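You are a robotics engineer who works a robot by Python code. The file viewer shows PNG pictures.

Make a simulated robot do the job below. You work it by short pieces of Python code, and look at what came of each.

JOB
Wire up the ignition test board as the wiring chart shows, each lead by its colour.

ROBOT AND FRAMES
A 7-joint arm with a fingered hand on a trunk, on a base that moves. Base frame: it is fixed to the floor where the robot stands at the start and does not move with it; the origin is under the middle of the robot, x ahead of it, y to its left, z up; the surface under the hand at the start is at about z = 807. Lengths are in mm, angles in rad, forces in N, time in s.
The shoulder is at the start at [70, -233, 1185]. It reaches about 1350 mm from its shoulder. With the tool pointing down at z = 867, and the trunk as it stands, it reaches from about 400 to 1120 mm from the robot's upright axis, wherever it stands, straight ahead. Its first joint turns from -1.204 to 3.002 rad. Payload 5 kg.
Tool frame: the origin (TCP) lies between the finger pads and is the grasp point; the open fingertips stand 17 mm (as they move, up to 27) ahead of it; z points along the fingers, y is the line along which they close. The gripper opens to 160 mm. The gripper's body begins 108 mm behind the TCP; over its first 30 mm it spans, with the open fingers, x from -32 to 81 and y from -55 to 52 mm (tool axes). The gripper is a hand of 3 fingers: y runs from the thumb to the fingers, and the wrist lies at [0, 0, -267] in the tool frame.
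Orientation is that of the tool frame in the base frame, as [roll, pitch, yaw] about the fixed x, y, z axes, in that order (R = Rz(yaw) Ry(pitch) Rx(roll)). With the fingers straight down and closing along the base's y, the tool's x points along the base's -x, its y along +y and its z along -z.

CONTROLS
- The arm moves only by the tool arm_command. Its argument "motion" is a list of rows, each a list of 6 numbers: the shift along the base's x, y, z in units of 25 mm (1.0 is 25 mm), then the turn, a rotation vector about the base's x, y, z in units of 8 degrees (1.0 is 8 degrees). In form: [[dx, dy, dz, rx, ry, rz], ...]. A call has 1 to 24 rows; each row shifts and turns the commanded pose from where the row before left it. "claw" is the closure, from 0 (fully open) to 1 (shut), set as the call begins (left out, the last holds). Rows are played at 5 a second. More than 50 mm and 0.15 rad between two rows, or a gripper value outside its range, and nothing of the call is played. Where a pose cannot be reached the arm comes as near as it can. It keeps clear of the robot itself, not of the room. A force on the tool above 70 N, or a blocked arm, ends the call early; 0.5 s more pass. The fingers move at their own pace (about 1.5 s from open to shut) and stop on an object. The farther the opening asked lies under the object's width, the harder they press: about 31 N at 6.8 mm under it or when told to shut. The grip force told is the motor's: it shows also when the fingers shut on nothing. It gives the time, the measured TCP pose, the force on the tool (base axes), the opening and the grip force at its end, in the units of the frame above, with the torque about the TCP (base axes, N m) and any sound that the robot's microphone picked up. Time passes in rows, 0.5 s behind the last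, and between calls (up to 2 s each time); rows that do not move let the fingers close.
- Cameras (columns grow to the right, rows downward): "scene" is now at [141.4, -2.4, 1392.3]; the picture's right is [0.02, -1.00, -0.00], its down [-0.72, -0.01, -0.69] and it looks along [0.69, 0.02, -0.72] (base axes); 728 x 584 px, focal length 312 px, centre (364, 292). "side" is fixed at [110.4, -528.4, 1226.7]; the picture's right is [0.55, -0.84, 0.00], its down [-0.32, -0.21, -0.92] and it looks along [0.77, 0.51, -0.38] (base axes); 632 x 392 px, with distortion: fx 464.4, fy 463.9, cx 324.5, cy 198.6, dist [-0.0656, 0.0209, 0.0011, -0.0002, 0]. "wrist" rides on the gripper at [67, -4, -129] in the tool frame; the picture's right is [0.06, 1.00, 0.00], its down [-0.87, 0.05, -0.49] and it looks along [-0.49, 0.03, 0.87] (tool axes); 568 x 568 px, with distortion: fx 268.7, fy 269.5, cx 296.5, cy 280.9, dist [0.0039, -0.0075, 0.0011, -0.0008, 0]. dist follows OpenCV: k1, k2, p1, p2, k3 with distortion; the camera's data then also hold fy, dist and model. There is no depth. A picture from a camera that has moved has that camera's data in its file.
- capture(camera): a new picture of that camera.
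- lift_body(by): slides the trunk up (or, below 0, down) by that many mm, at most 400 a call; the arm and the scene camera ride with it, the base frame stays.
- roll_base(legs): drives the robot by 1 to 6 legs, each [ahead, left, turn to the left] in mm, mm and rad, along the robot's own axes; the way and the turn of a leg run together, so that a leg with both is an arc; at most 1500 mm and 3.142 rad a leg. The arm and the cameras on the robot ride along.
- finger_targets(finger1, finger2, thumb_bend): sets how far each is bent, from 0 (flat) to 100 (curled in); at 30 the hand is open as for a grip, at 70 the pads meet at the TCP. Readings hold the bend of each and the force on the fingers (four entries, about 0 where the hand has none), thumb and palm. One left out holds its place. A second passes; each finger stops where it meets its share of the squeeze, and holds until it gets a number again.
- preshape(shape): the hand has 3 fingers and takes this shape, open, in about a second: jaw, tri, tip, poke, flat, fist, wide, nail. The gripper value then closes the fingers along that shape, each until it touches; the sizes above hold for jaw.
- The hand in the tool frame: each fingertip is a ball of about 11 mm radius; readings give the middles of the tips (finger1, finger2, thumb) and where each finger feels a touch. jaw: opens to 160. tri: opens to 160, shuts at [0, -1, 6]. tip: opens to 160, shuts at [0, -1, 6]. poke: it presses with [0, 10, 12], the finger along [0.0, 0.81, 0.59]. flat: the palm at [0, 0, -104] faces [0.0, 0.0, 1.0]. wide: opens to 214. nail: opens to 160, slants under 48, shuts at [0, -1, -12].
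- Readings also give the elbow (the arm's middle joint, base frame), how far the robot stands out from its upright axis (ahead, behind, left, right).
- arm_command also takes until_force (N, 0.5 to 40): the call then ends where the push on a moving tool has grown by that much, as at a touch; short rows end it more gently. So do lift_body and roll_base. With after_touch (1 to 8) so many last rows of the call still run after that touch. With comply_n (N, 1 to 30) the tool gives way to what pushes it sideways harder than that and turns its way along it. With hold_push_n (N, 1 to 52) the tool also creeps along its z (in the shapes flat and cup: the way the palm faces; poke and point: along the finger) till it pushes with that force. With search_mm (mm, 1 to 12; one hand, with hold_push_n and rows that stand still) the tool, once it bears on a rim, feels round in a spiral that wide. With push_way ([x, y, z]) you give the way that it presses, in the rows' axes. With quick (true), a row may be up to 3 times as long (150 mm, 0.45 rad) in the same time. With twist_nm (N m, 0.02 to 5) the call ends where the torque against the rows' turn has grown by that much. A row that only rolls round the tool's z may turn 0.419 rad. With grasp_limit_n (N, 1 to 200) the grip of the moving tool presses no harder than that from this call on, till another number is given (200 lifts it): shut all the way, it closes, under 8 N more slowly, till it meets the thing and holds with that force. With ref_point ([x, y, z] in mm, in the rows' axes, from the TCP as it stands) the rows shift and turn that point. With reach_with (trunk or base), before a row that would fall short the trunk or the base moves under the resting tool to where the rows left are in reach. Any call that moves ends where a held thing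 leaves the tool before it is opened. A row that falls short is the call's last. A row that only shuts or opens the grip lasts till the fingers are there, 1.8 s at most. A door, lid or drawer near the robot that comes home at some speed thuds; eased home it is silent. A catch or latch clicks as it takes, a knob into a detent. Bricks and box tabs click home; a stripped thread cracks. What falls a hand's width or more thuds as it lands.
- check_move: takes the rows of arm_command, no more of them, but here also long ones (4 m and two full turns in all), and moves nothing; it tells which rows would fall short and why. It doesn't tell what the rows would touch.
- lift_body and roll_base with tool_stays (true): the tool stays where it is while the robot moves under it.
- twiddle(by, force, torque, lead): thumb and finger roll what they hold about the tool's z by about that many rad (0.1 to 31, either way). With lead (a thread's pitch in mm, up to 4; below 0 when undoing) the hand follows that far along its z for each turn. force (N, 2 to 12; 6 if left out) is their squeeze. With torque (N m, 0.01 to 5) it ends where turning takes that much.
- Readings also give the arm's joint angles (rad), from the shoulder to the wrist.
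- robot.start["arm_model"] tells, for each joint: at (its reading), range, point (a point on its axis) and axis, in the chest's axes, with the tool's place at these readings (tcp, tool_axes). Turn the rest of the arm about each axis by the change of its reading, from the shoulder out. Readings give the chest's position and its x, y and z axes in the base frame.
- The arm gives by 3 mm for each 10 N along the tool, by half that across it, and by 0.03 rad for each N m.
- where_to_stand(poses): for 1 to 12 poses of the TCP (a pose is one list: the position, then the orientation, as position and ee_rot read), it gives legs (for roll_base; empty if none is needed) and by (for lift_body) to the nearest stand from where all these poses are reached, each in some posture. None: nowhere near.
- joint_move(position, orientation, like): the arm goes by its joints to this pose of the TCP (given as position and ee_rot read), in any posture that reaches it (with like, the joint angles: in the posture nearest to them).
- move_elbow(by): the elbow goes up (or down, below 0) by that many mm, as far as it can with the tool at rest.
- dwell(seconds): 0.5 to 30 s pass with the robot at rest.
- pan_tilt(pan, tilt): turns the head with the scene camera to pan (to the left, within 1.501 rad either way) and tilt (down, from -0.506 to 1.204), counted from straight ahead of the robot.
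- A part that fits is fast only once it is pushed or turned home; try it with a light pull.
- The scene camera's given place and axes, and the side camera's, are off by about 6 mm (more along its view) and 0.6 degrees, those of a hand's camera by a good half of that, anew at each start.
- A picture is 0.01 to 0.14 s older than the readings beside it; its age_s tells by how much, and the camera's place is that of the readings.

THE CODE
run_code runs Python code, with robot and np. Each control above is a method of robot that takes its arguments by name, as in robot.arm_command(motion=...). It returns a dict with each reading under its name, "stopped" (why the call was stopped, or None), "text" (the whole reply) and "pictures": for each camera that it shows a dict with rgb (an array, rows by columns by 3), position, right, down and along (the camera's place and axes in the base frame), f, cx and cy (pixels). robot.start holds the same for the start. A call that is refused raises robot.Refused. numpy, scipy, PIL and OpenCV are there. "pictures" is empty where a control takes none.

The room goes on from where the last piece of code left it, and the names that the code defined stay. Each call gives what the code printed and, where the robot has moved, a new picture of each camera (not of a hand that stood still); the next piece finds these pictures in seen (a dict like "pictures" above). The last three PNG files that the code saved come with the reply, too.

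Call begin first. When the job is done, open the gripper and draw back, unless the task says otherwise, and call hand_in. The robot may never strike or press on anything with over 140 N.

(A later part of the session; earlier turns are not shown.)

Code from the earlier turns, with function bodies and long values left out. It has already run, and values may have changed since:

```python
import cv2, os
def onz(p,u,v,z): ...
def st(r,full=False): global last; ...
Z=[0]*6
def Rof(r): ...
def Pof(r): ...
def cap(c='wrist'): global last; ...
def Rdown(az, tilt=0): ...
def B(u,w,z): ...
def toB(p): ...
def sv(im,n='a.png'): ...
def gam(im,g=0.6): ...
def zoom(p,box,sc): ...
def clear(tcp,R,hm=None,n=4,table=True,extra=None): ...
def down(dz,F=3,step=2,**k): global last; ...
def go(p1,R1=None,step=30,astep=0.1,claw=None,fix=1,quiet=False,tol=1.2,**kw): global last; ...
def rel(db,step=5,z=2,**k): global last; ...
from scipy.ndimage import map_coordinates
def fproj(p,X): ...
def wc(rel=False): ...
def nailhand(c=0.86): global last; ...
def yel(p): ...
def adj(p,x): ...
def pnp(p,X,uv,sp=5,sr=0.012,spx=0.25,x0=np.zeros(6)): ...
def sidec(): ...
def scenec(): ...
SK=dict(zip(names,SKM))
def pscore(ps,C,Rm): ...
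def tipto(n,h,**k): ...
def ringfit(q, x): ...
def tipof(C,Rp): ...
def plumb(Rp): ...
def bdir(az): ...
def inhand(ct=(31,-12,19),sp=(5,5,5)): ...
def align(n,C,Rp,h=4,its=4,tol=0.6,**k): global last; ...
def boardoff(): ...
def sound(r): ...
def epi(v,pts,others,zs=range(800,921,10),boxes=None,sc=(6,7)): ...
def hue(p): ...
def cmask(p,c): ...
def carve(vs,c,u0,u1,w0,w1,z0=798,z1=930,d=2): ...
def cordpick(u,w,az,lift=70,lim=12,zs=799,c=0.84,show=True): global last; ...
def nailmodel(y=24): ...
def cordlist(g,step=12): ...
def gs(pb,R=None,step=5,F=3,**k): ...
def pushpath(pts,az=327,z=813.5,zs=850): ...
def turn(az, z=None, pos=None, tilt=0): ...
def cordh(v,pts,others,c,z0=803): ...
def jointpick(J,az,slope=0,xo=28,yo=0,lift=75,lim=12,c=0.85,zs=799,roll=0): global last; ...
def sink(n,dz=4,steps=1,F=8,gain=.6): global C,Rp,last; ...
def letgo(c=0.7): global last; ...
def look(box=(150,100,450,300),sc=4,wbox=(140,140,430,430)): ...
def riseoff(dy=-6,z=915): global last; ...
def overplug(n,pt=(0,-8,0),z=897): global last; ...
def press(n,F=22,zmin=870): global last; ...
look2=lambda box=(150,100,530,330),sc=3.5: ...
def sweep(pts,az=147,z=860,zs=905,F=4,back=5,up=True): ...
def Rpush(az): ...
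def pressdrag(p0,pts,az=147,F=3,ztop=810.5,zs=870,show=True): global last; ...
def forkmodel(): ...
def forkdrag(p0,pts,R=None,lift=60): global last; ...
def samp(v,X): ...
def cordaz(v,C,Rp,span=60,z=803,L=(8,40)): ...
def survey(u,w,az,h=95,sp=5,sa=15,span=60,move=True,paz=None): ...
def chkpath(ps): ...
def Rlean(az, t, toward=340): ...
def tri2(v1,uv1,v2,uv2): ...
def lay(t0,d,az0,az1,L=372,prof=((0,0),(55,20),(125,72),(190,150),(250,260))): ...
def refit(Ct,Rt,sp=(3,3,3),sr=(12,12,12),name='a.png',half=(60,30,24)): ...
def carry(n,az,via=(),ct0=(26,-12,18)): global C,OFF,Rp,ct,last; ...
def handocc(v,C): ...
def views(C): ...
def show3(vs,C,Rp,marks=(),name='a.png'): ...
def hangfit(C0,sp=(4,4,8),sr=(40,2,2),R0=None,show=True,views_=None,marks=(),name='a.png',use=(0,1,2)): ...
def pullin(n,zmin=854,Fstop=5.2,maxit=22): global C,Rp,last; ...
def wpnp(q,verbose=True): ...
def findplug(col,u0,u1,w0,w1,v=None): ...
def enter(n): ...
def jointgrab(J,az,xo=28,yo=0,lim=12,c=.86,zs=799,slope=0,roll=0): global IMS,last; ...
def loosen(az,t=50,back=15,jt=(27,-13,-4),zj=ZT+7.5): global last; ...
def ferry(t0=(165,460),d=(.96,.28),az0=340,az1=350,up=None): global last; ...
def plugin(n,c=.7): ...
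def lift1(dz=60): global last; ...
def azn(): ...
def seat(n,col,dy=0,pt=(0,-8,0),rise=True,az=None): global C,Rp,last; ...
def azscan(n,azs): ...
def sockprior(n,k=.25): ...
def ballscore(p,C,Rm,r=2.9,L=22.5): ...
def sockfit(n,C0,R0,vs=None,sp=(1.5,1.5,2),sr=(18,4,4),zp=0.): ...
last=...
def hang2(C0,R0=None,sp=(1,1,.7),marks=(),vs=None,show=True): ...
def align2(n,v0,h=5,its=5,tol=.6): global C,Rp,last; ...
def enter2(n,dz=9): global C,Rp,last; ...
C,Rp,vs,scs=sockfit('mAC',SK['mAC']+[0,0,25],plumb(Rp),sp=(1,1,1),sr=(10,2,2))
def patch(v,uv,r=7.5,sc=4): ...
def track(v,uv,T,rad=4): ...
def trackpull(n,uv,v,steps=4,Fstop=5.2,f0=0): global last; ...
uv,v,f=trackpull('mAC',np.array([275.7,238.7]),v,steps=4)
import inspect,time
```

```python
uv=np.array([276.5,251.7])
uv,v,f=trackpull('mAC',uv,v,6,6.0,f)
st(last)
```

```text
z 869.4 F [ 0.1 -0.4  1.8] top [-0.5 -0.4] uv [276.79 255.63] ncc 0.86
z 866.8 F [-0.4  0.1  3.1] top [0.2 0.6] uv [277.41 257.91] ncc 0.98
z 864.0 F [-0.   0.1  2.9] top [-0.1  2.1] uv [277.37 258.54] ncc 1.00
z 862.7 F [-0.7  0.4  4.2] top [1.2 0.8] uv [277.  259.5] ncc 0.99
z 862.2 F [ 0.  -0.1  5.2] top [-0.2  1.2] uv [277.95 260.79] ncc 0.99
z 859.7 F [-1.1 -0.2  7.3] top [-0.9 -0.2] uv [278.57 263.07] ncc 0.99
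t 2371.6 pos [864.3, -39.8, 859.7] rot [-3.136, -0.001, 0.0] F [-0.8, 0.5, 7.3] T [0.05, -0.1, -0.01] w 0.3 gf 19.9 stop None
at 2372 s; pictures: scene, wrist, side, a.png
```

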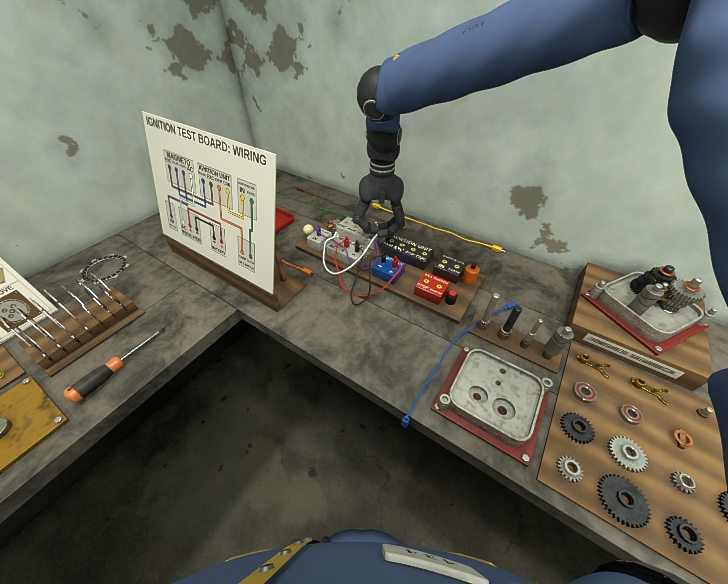

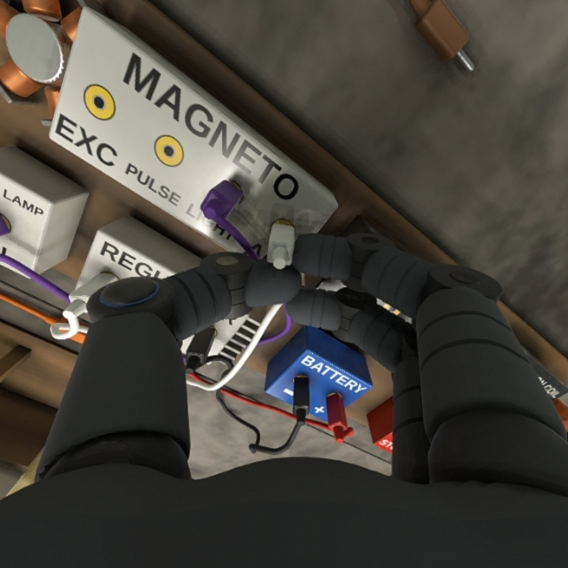

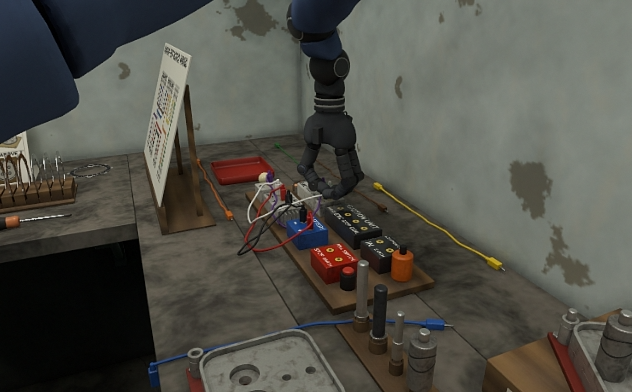

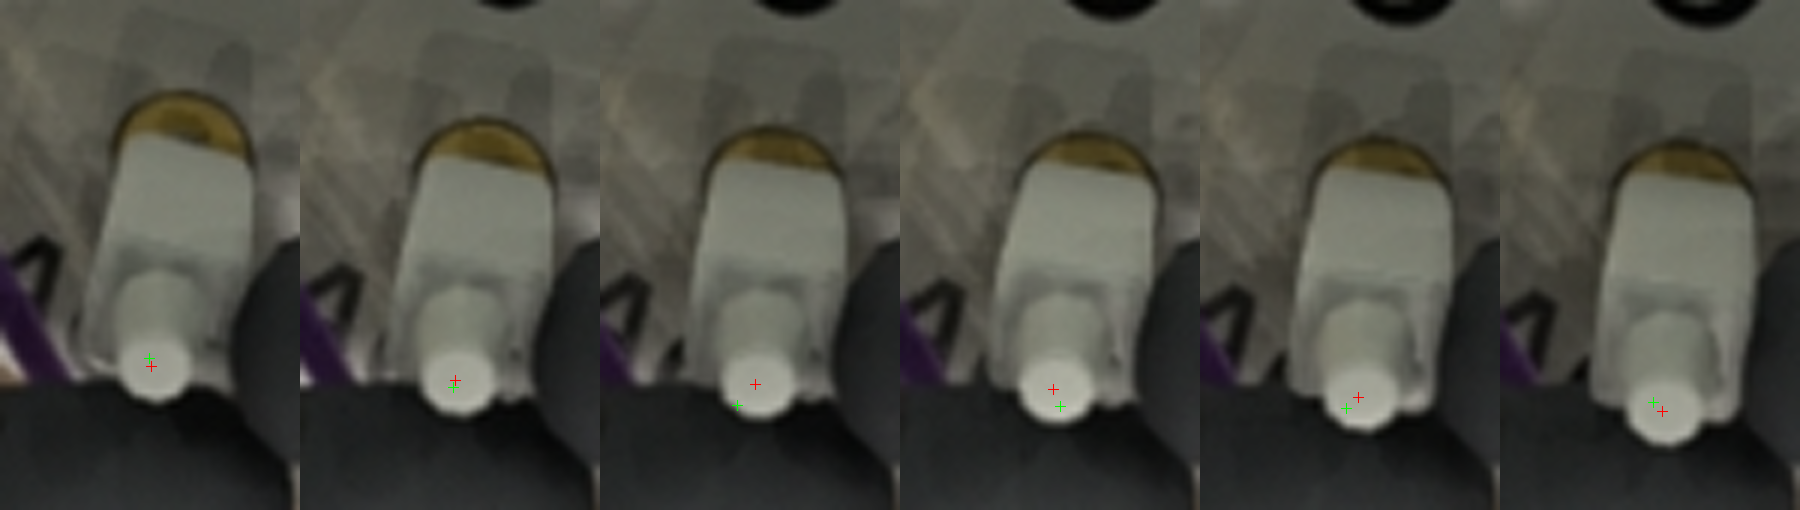

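```python
letgo(.75);sv(gam(zoom(cap(),(170,160,420,400),3),.7),'b.png')
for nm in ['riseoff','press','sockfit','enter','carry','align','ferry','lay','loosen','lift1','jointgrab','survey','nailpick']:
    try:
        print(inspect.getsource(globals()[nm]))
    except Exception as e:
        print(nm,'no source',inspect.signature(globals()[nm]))
```

```text
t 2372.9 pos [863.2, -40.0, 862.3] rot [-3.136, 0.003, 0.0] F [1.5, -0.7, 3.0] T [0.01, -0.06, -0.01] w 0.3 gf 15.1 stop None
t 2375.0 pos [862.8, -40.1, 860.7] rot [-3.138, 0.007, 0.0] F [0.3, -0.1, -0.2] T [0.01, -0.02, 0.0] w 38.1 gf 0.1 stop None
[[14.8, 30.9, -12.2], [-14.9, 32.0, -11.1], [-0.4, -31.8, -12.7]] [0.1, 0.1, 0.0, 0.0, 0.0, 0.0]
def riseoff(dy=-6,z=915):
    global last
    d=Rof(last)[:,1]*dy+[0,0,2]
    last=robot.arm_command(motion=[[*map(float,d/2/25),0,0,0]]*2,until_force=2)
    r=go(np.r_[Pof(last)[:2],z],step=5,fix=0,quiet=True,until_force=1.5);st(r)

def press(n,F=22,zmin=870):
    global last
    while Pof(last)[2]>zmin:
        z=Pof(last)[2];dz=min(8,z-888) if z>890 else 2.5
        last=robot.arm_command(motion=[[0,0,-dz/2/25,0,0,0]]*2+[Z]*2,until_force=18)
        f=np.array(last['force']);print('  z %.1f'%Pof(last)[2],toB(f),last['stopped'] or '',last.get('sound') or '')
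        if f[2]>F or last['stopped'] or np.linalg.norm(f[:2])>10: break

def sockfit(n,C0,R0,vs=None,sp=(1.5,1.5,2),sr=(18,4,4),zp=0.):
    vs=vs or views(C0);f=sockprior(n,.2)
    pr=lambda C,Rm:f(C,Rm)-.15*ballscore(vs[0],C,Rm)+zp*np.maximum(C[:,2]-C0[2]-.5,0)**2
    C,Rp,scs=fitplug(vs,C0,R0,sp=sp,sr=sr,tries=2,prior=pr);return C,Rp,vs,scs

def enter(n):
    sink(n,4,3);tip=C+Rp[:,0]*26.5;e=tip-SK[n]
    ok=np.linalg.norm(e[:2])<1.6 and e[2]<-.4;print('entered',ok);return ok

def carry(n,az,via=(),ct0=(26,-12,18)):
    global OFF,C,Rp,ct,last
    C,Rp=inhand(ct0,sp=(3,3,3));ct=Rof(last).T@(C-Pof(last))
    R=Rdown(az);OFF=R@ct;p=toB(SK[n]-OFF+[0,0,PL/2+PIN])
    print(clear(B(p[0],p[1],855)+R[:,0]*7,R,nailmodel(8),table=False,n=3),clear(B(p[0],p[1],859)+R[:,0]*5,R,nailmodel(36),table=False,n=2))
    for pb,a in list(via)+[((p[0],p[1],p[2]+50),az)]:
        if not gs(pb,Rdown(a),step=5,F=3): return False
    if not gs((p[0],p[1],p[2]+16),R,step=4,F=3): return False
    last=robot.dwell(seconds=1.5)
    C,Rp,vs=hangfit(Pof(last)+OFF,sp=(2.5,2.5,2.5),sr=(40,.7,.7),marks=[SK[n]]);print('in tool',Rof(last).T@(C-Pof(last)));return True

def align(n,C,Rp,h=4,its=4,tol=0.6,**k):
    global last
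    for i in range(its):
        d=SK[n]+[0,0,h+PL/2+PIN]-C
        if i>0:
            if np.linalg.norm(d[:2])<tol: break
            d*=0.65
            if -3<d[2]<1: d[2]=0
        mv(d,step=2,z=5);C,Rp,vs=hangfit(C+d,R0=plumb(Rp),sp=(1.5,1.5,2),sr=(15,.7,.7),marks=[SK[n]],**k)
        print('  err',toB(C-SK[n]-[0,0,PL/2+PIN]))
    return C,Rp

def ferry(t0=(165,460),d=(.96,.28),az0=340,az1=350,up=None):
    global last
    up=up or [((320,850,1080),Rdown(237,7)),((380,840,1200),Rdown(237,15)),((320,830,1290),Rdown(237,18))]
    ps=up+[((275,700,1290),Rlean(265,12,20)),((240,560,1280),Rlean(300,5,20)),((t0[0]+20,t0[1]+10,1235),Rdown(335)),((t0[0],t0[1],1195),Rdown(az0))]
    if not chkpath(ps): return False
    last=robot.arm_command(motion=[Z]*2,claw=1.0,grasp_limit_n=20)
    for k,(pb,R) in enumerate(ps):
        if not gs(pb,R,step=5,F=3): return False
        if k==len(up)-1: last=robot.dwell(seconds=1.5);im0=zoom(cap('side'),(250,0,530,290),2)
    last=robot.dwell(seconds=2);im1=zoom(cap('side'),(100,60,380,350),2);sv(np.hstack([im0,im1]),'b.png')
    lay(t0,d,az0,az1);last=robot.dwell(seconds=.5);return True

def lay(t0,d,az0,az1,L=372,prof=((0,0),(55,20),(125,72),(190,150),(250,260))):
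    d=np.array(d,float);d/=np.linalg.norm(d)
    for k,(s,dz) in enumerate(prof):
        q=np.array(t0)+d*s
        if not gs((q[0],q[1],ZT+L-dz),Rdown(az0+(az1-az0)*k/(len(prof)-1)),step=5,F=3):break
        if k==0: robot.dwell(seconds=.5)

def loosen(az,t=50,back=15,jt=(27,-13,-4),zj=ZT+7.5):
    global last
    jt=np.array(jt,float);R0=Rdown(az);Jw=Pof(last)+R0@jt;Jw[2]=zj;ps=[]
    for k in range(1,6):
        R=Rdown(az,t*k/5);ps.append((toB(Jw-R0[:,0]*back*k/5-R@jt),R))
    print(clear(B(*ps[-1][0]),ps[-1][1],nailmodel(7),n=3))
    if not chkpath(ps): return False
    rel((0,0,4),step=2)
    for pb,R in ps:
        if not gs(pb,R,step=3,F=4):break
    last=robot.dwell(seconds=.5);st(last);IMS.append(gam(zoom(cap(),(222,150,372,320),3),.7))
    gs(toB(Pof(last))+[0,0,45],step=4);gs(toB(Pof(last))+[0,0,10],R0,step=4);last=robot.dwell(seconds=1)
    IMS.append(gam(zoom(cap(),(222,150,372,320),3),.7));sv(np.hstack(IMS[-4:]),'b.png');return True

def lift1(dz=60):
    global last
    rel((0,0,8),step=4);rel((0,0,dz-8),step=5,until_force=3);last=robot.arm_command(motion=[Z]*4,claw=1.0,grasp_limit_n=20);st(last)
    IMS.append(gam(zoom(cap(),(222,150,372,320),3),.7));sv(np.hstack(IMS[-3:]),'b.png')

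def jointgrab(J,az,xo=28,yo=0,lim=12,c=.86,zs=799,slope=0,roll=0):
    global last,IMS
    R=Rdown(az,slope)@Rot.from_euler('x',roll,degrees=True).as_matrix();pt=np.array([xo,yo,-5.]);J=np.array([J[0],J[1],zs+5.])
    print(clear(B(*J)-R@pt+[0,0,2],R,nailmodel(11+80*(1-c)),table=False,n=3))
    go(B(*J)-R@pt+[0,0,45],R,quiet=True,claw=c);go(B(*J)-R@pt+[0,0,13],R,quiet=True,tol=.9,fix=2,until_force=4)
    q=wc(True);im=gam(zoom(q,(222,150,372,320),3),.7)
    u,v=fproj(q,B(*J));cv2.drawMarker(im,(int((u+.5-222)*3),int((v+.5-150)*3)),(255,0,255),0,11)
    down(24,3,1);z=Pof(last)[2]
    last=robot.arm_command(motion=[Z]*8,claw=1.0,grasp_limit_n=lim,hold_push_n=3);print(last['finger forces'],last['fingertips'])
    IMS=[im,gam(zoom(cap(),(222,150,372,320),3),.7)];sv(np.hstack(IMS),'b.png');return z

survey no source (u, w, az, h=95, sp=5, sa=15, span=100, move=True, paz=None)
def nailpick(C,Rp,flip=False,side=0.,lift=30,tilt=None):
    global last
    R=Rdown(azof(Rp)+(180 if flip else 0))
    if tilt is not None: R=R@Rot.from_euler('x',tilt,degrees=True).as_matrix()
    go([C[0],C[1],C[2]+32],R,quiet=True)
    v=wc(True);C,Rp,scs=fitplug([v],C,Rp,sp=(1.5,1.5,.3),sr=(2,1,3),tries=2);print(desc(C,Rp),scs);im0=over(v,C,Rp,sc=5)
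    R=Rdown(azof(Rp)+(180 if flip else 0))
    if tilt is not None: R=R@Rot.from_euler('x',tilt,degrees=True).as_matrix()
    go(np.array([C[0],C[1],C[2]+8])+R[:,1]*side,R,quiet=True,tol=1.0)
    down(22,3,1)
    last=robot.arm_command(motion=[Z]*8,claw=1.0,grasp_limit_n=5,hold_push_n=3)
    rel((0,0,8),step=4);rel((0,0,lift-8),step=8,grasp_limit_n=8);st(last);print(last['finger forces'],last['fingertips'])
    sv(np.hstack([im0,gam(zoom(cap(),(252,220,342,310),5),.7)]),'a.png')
at 2375 s; pictures: scene, wrist, side, b.png
```

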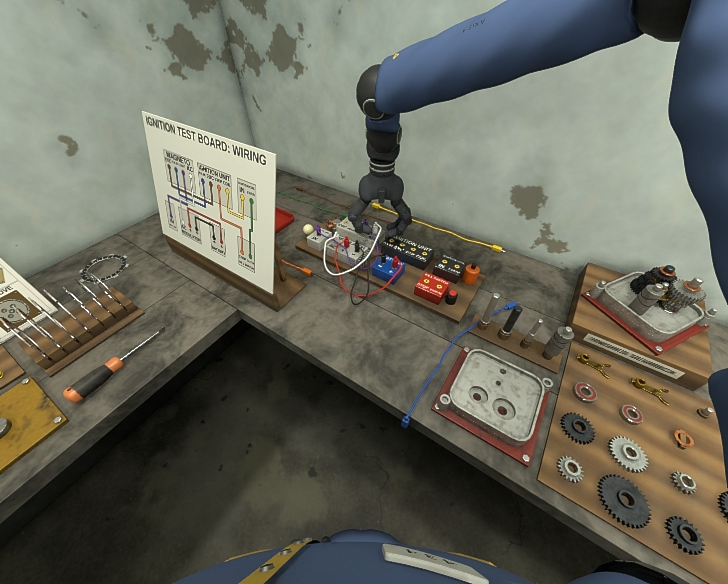

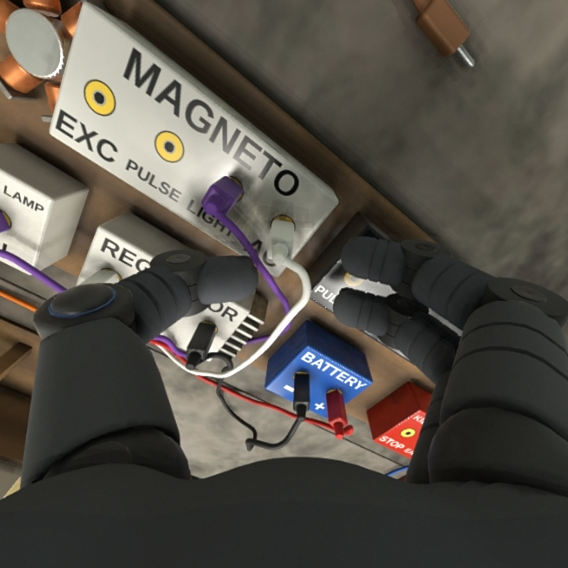

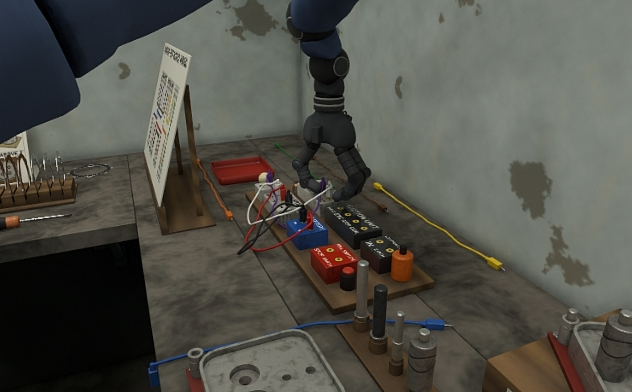

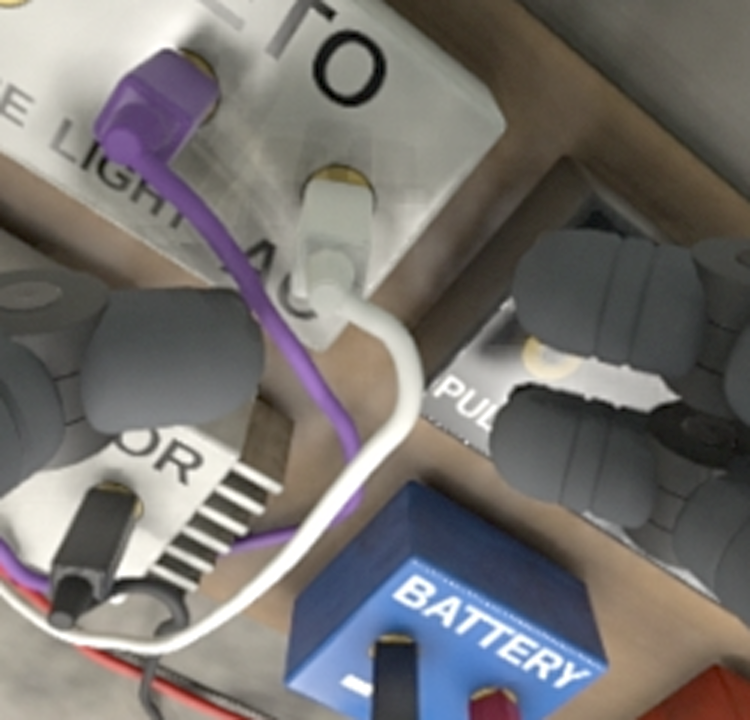

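```python
C=SK['mAC']+np.array([0,0,18.]);Rp=plumb(Rp)
seat('mAC','white')
```

```text
t 2378.6 pos [865.1, -39.4, 915.7] rot [-3.136, 0.007, 0.0] F [0.6, 0.4, 0.3] T [-0.02, -0.03, -0.01] w 38.1 gf 0.1 stop None
before [454.16 756.04 866.04] [-0. -0. -1.] [4.64, 4.64]
press az 365.0 5.998376082793346
off [2.19 0.95 0.  ]
err [ 1.09  0.98 -0.8 ]
  z 889.1 [ 0.11 -0.19  0.3 ]  
  z 885.1 [-0.5   0.33 -0.2 ]  
  z 883.3 [ 0.11 -0.19 -0.8 ]  
  z 882.3 [ 0.22 -0.03  4.  ]  
  z 881.4 [-0.11  0.19  7.8 ]  
  z 880.2 [-0.4   0.86  9.5 ]  
  z 875.7 [-0.12  0.91  8.3 ]  
  z 876.3 [-0.08  0.05  9.5 ]  
  z 875.9 [ 1.55  0.18 13.9 ]  
  z 874.2 [ 1.39 -0.07 18.3 ]  
  z 874.1 [ 1.19 -0.18 23.4 ]  
after [454.56 756.49 861.35] [ 0.01 -0.03 -1.  ] [4.7, 4.69]
{'mL': 'purple', 'lIN': 'purple', 'r+': 'red', 'b+': 'red', 'r-': 'black', 'b-': 'black', 'rAC': 'white', 'mAC': 'white'}
at 2405 s; pictures: scene, wrist, side, c.png
```

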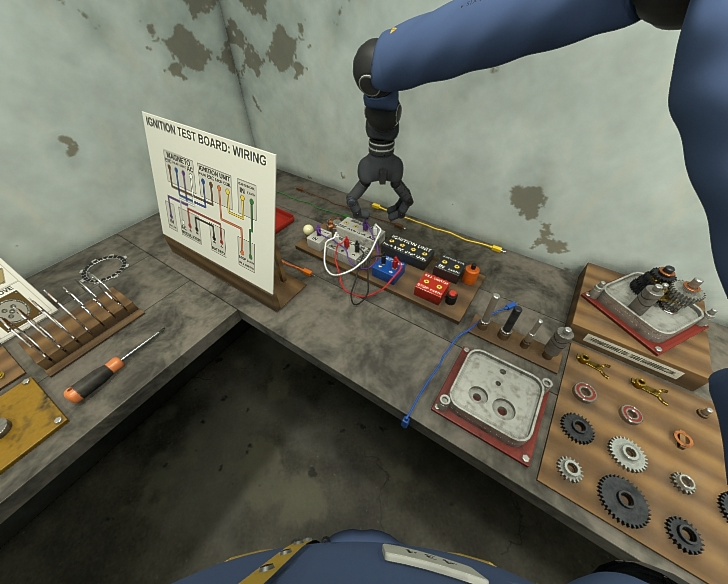

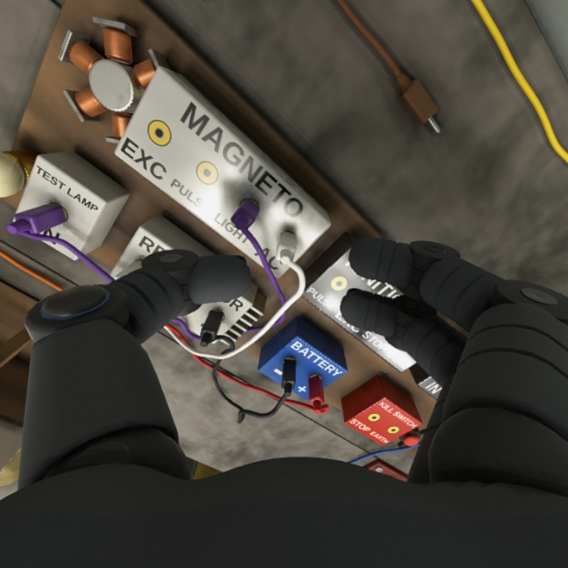

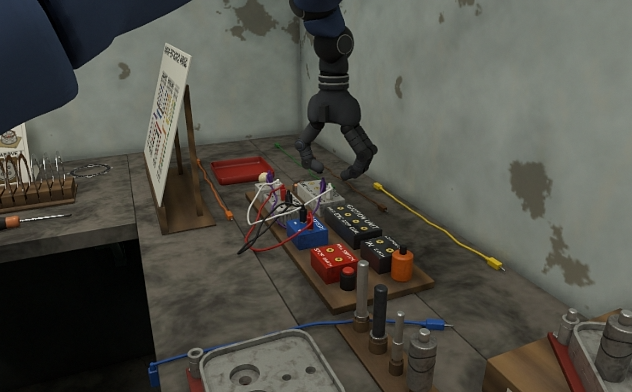

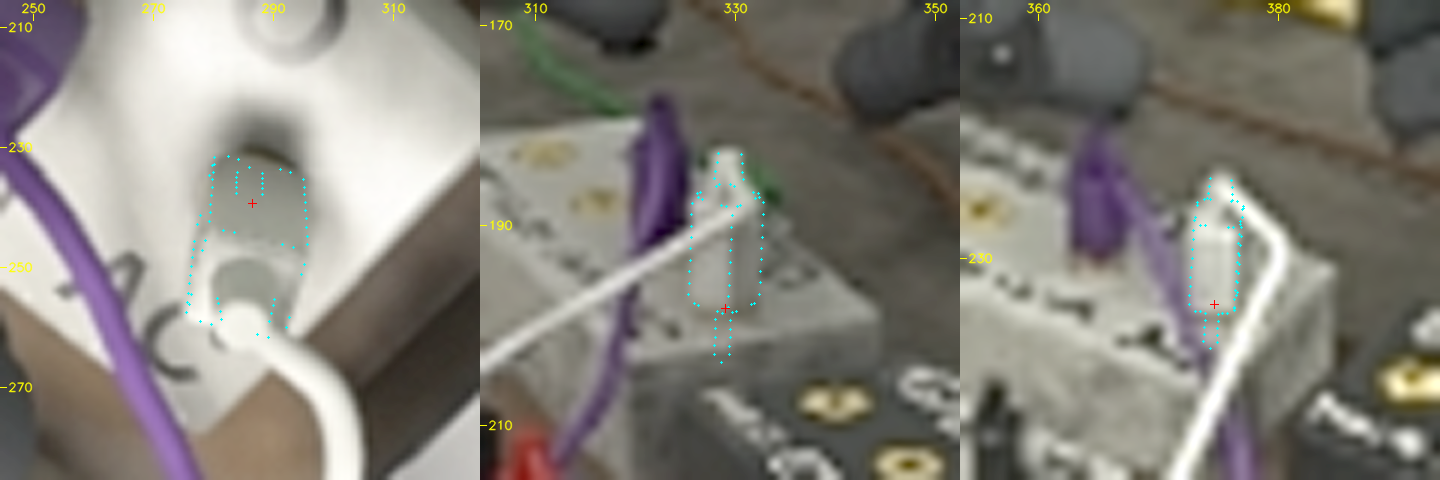

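```python
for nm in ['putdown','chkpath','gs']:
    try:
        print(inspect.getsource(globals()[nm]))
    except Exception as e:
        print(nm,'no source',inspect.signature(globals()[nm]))
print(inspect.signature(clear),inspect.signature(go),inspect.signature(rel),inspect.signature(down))
rel((0,0,50),step=10)
gs((500,840,960),Rdown(300),step=12,F=4);gs((500,860,930),Rdown(237),step=12,F=4)
nailhand(.86)
J,a=survey(467,882,237,sp=5,sa=12)
print(J,a)
```

```text
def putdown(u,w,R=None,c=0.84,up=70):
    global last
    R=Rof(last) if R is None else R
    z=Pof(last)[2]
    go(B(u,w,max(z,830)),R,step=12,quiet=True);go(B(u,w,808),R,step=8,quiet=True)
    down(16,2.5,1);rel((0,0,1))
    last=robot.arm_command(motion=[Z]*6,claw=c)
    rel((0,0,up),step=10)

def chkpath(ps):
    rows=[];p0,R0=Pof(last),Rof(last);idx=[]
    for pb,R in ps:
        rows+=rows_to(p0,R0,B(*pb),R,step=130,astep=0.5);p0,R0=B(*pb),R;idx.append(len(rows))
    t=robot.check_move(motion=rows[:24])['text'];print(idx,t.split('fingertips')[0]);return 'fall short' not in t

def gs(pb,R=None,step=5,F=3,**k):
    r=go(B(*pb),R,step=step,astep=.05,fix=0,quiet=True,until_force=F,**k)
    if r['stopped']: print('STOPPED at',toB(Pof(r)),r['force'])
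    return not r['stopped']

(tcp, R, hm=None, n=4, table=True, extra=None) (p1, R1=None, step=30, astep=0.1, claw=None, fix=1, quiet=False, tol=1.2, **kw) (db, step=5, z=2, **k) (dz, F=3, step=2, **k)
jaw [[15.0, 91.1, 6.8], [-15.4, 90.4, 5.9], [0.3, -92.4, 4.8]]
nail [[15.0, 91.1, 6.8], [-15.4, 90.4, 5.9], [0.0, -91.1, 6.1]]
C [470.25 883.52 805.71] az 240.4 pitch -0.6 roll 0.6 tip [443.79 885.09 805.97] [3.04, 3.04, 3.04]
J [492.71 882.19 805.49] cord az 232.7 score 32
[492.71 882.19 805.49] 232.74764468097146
at 2432 s; pictures: scene, wrist, side, a.png
```

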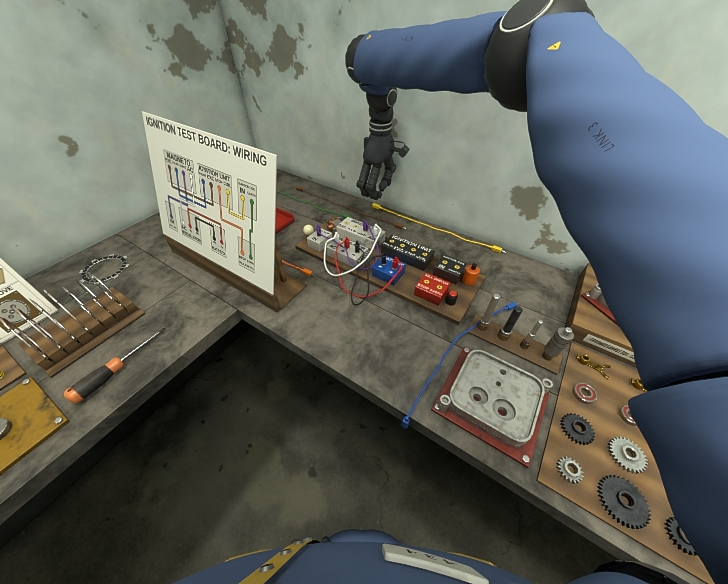

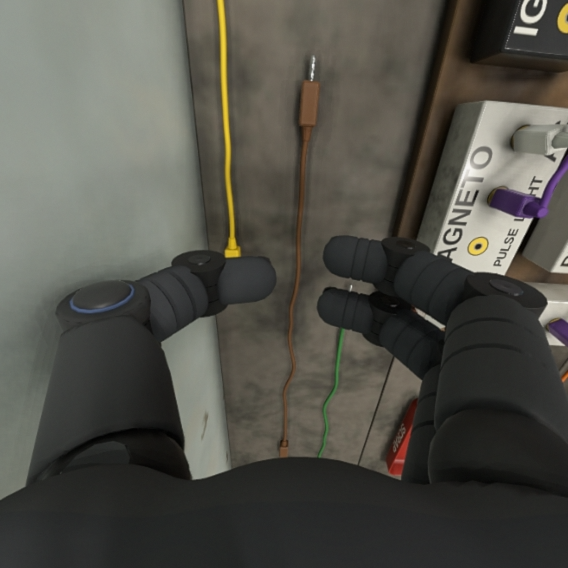

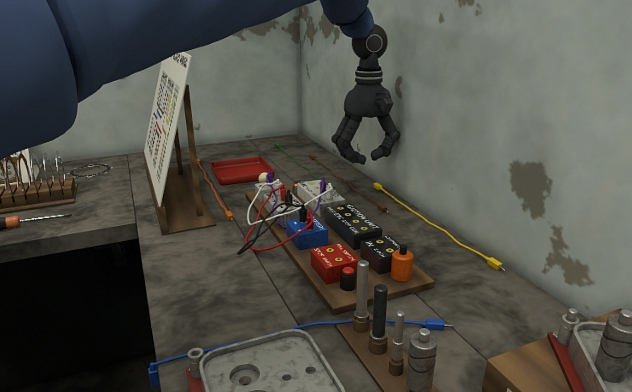

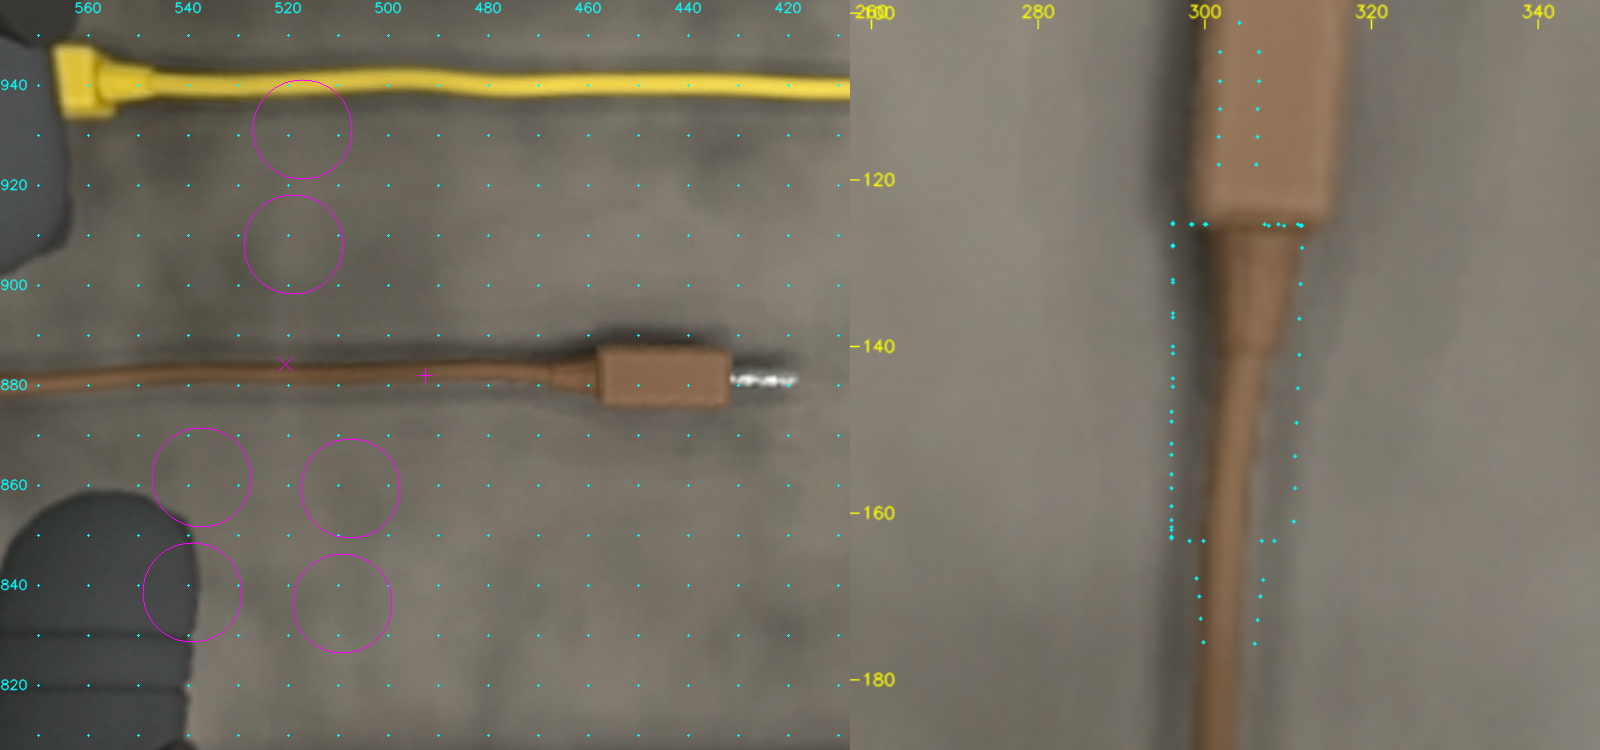

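```python
J,a=survey(445,882,237,sp=3,sa=8,move=False)
print(J,a)
for c in (.86,.9):
  for yo in (0,3,-3):
    R=Rdown(237);pt=np.array([28,yo,-5.]);Jq=np.array([J[0],J[1],804.])
    print(c,yo,toB(B(*Jq)-R@pt),clear(B(*Jq)-R@pt+[0,0,2],R,nailmodel(11+80*(1-c)),table=False,n=2))
```

```text
C [444.87 881.87 805.59] az 237.0 pitch 0.9 roll 0.0 tip [418.37 881.87 805.16] [4.68, 4.68, 4.68]
J [467.37 881.86 805.95] cord az 228.7 score 31
[467.37 881.86 805.95] 228.71226164037722
0.86 0 [495.42 881.94 799.  ] [(1.3, 'wall', 'th1'), (18.3, 'base', 'f2_1')]
0.86 3 [495.42 884.94 799.  ] [(-1.7, 'wall', 'th1'), (21.0, 'base', 'f2_1')]
0.86 -3 [495.42 878.94 799.  ] [(4.3, 'wall', 'th1'), (15.6, 'base', 'f2_1')]
0.9 0 [495.42 881.94 799.  ] [(3.3, 'wall', 'th1'), (20.4, 'base', 'f2_1')]
0.9 3 [495.42 884.94 799.  ] [(0.3, 'wall', 'th1'), (23.2, 'base', 'f2_1')]
0.9 -3 [495.42 878.94 799.  ] [(6.3, 'wall', 'th1'), (17.7, 'base', 'f2_1')]
at 2432 s; pictures: a.png
```

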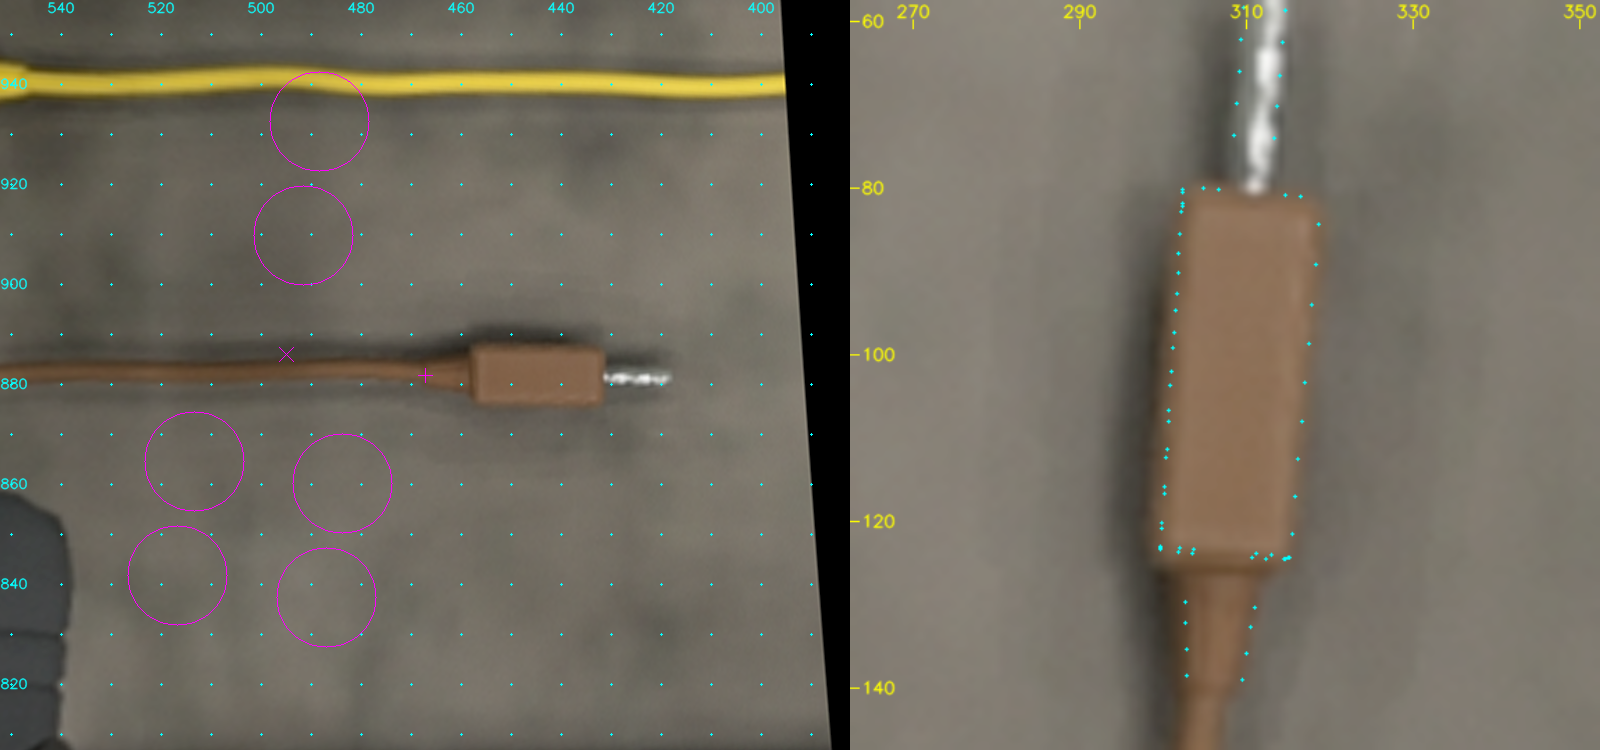

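```python
z=jointgrab(J,237,yo=-4,c=.88);print(z);st(last)
if z<800.6 and not last['stopped']:
    rel((0,-3,8),step=4);rel((0,-15,50),step=5,until_force=3);last=robot.arm_command(motion=[Z]*4,claw=1.0,grasp_limit_n=20);st(last)
    IMS.append(gam(zoom(cap(),(222,150,372,320),3),.7));sv(np.hstack(IMS[-3:]),'b.png')
```

```text
[(6.3, 'wall', 'th1'), (15.8, 'base', 'f2_1'), (19.5, 'mag', 'f2_1')]
t 2441.4 pos [1006.6, -64.3, 797.6] rot [3.138, 0.005, -2.146] F [0.5, 0.1, 1.5] T [0.01, 0.0, 0.01] w 18.7 gf 0.0 stop stopped in row 15: the force on the tool changed by as much as was asked; the commanded pose now lies on the row's line, as far along as the tool got
[0.8, 0.0, 0.0, 0.0, 2.8, 0.0] [[15.5, 5.5, -12.1], [-15.6, 5.1, -12.9], [0.1, -10.2, -12.4]]
797.6
t 2444.4 pos [1006.8, -64.4, 797.8] rot [3.14, 0.005, -2.146] F [0.5, 0.7, 3.7] T [-0.06, 0.02, 0.0] w 0.0 gf 11.9 stop None
t 2449.2 pos [992.1, -56.8, 855.6] rot [3.137, 0.008, -2.143] F [-0.7, -0.5, 0.4] T [0.01, 0.0, 0.04] w 0.0 gf 20.0 stop None
at 2449 s; pictures: scene, wrist, side, b.png
```

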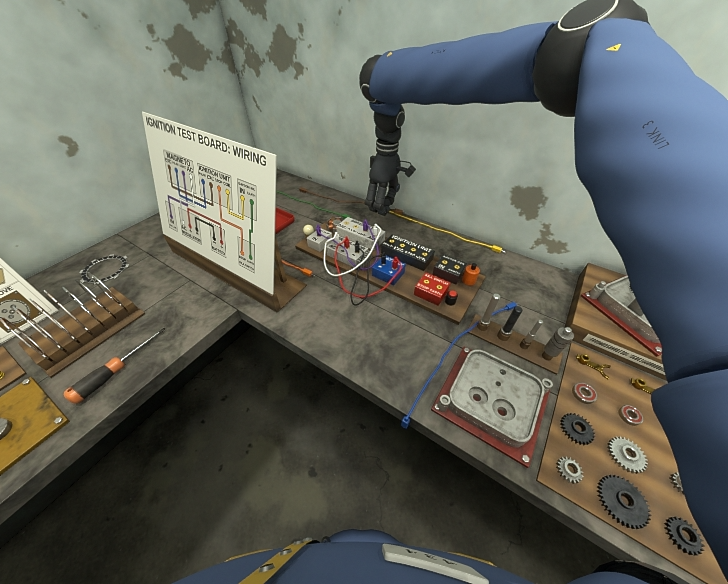

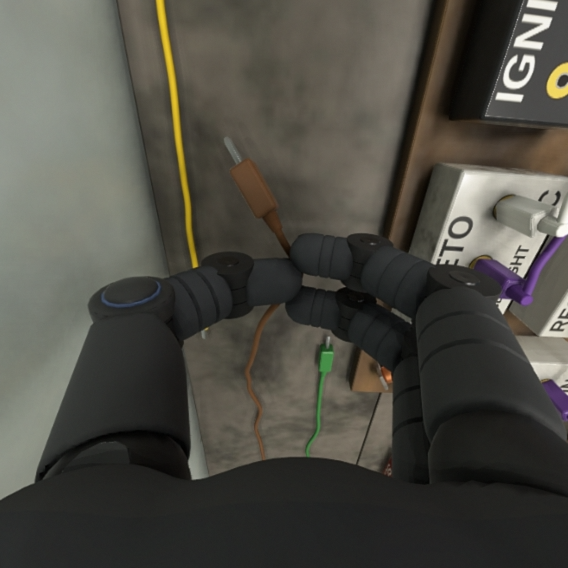

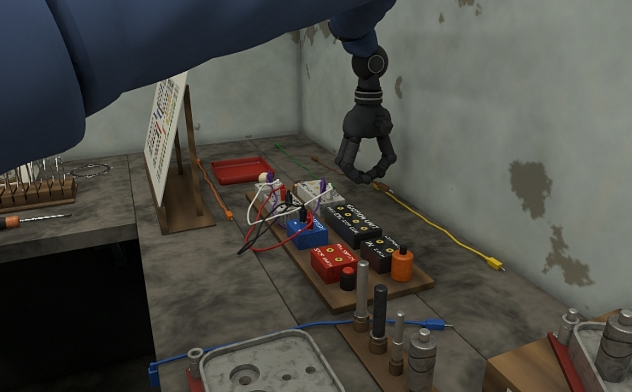

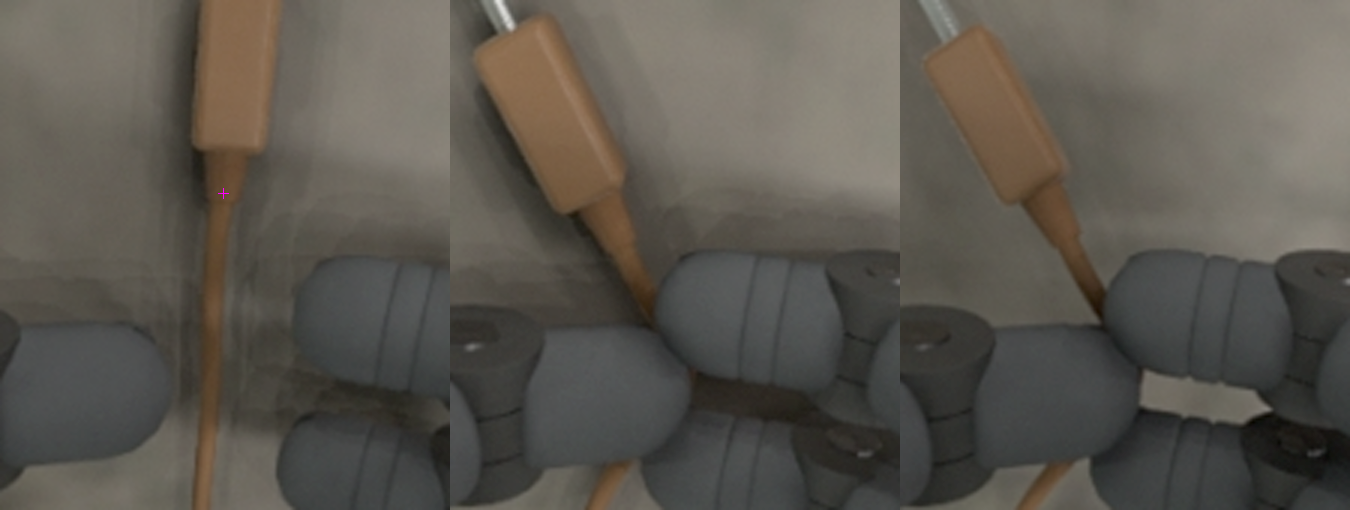

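```python
for az in (350,370,390):
    for p in ((395,425,800),(400,430,900),(410,420,800)):
        print(az,p,clear(B(*p),Rdown(az),nailmodel(24),table=False,n=2))
R=Rdown(272);print(clear(B(233,545,800),R,nailmodel(24),table=False,n=3))
up=[((495,850,1080),Rdown(237,7)),((500,840,1200),Rdown(237,15)),((420,830,1290),Rdown(237,18))]
t0=(175,585)
ps=up+[((275,700,1290),Rlean(265,12,20)),((240,590,1280),Rlean(300,5,20)),((t0[0]+20,t0[1]+10,1235),Rdown(335)),((t0[0],t0[1],1195),Rdown(340))]
print(chkpath(ps))
```

```text
350 (395, 425, 800) [(40.3, 'standf', 'th1'), (45.6, 'chart', 'th1')]
350 (400, 430, 900) [(48.8, 'chart', 'th1'), (74.5, 'standf', 'th0')]
350 (410, 420, 800) [(25.4, 'standf', 'th1'), (31.6, 'chart', 'th1')]
370 (395, 425, 800) [(50.2, 'chart', 'cam0'), (54.7, 'standf', 'th1')]
370 (400, 430, 900) [(41.5, 'chart', 'cam0'), (81.5, 'standf', 'th0')]
370 (410, 420, 800) [(34.5, 'chart', 'cam0'), (42.1, 'standf', 'th1')]
390 (395, 425, 800) [(32.7, 'chart', 'cam0'), (75.9, 'standf', 'th1')]
390 (400, 430, 900) [(28.2, 'chart', 'cam0'), (84.8, 'strut', 'cam0')]
390 (410, 420, 800) [(17.6, 'chart', 'cam0'), (64.1, 'standf', 'th1')]
[(18.5, 'base', 'th1'), (24.0, 'kill', 'th1'), (47.3, 'batt', 'th1')]
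[2, 3, 4, 6, 8, 10, 11] every row is in reach

True
at 2449 s; pictures: scene, wrist, side
```

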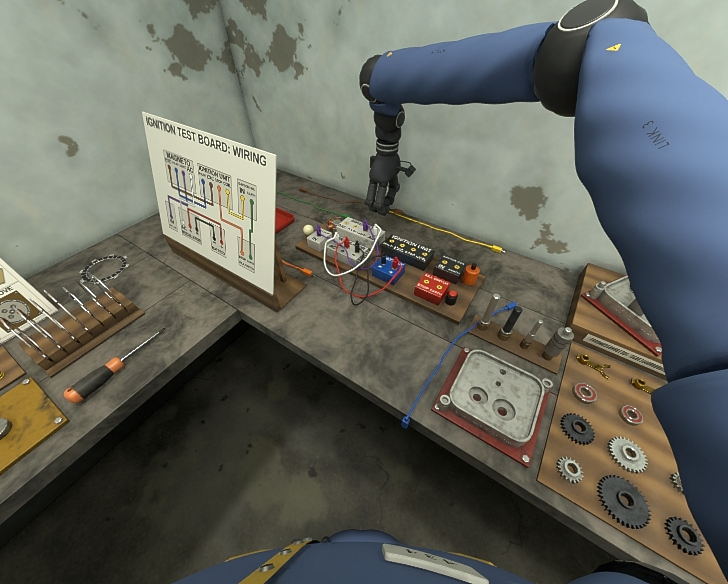

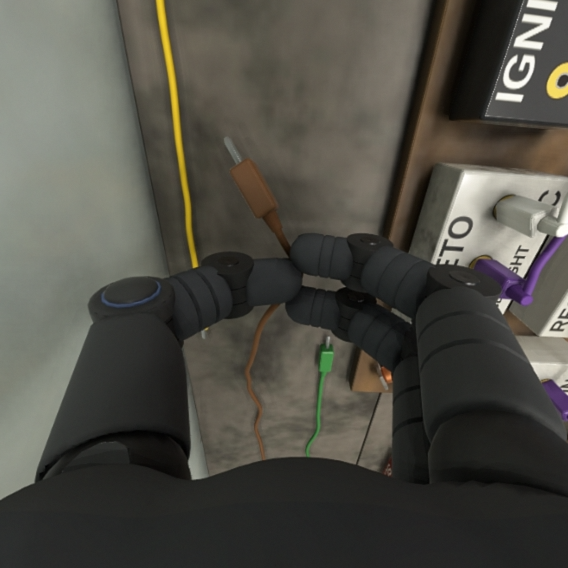

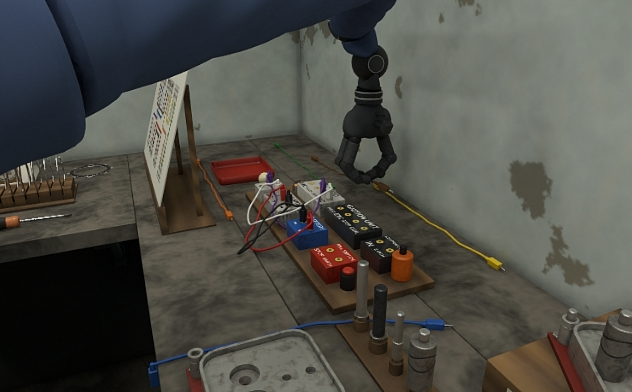

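```python
ok=ferry(t0=(178,575),d=(.85,-.52),az0=340,az1=365,up=up);print(ok);st(last)
```

```text
[2, 3, 4, 6, 8, 10, 11] every row is in reach

True
t 2522.6 pos [585.3, 85.2, 914.9] rot [3.136, 0.003, 0.089] F [-0.7, -0.9, 0.3] T [0.0, 0.0, -0.01] w 0.0 gf 20.4 stop None
at 2523 s; pictures: scene, wrist, side, b.png
```

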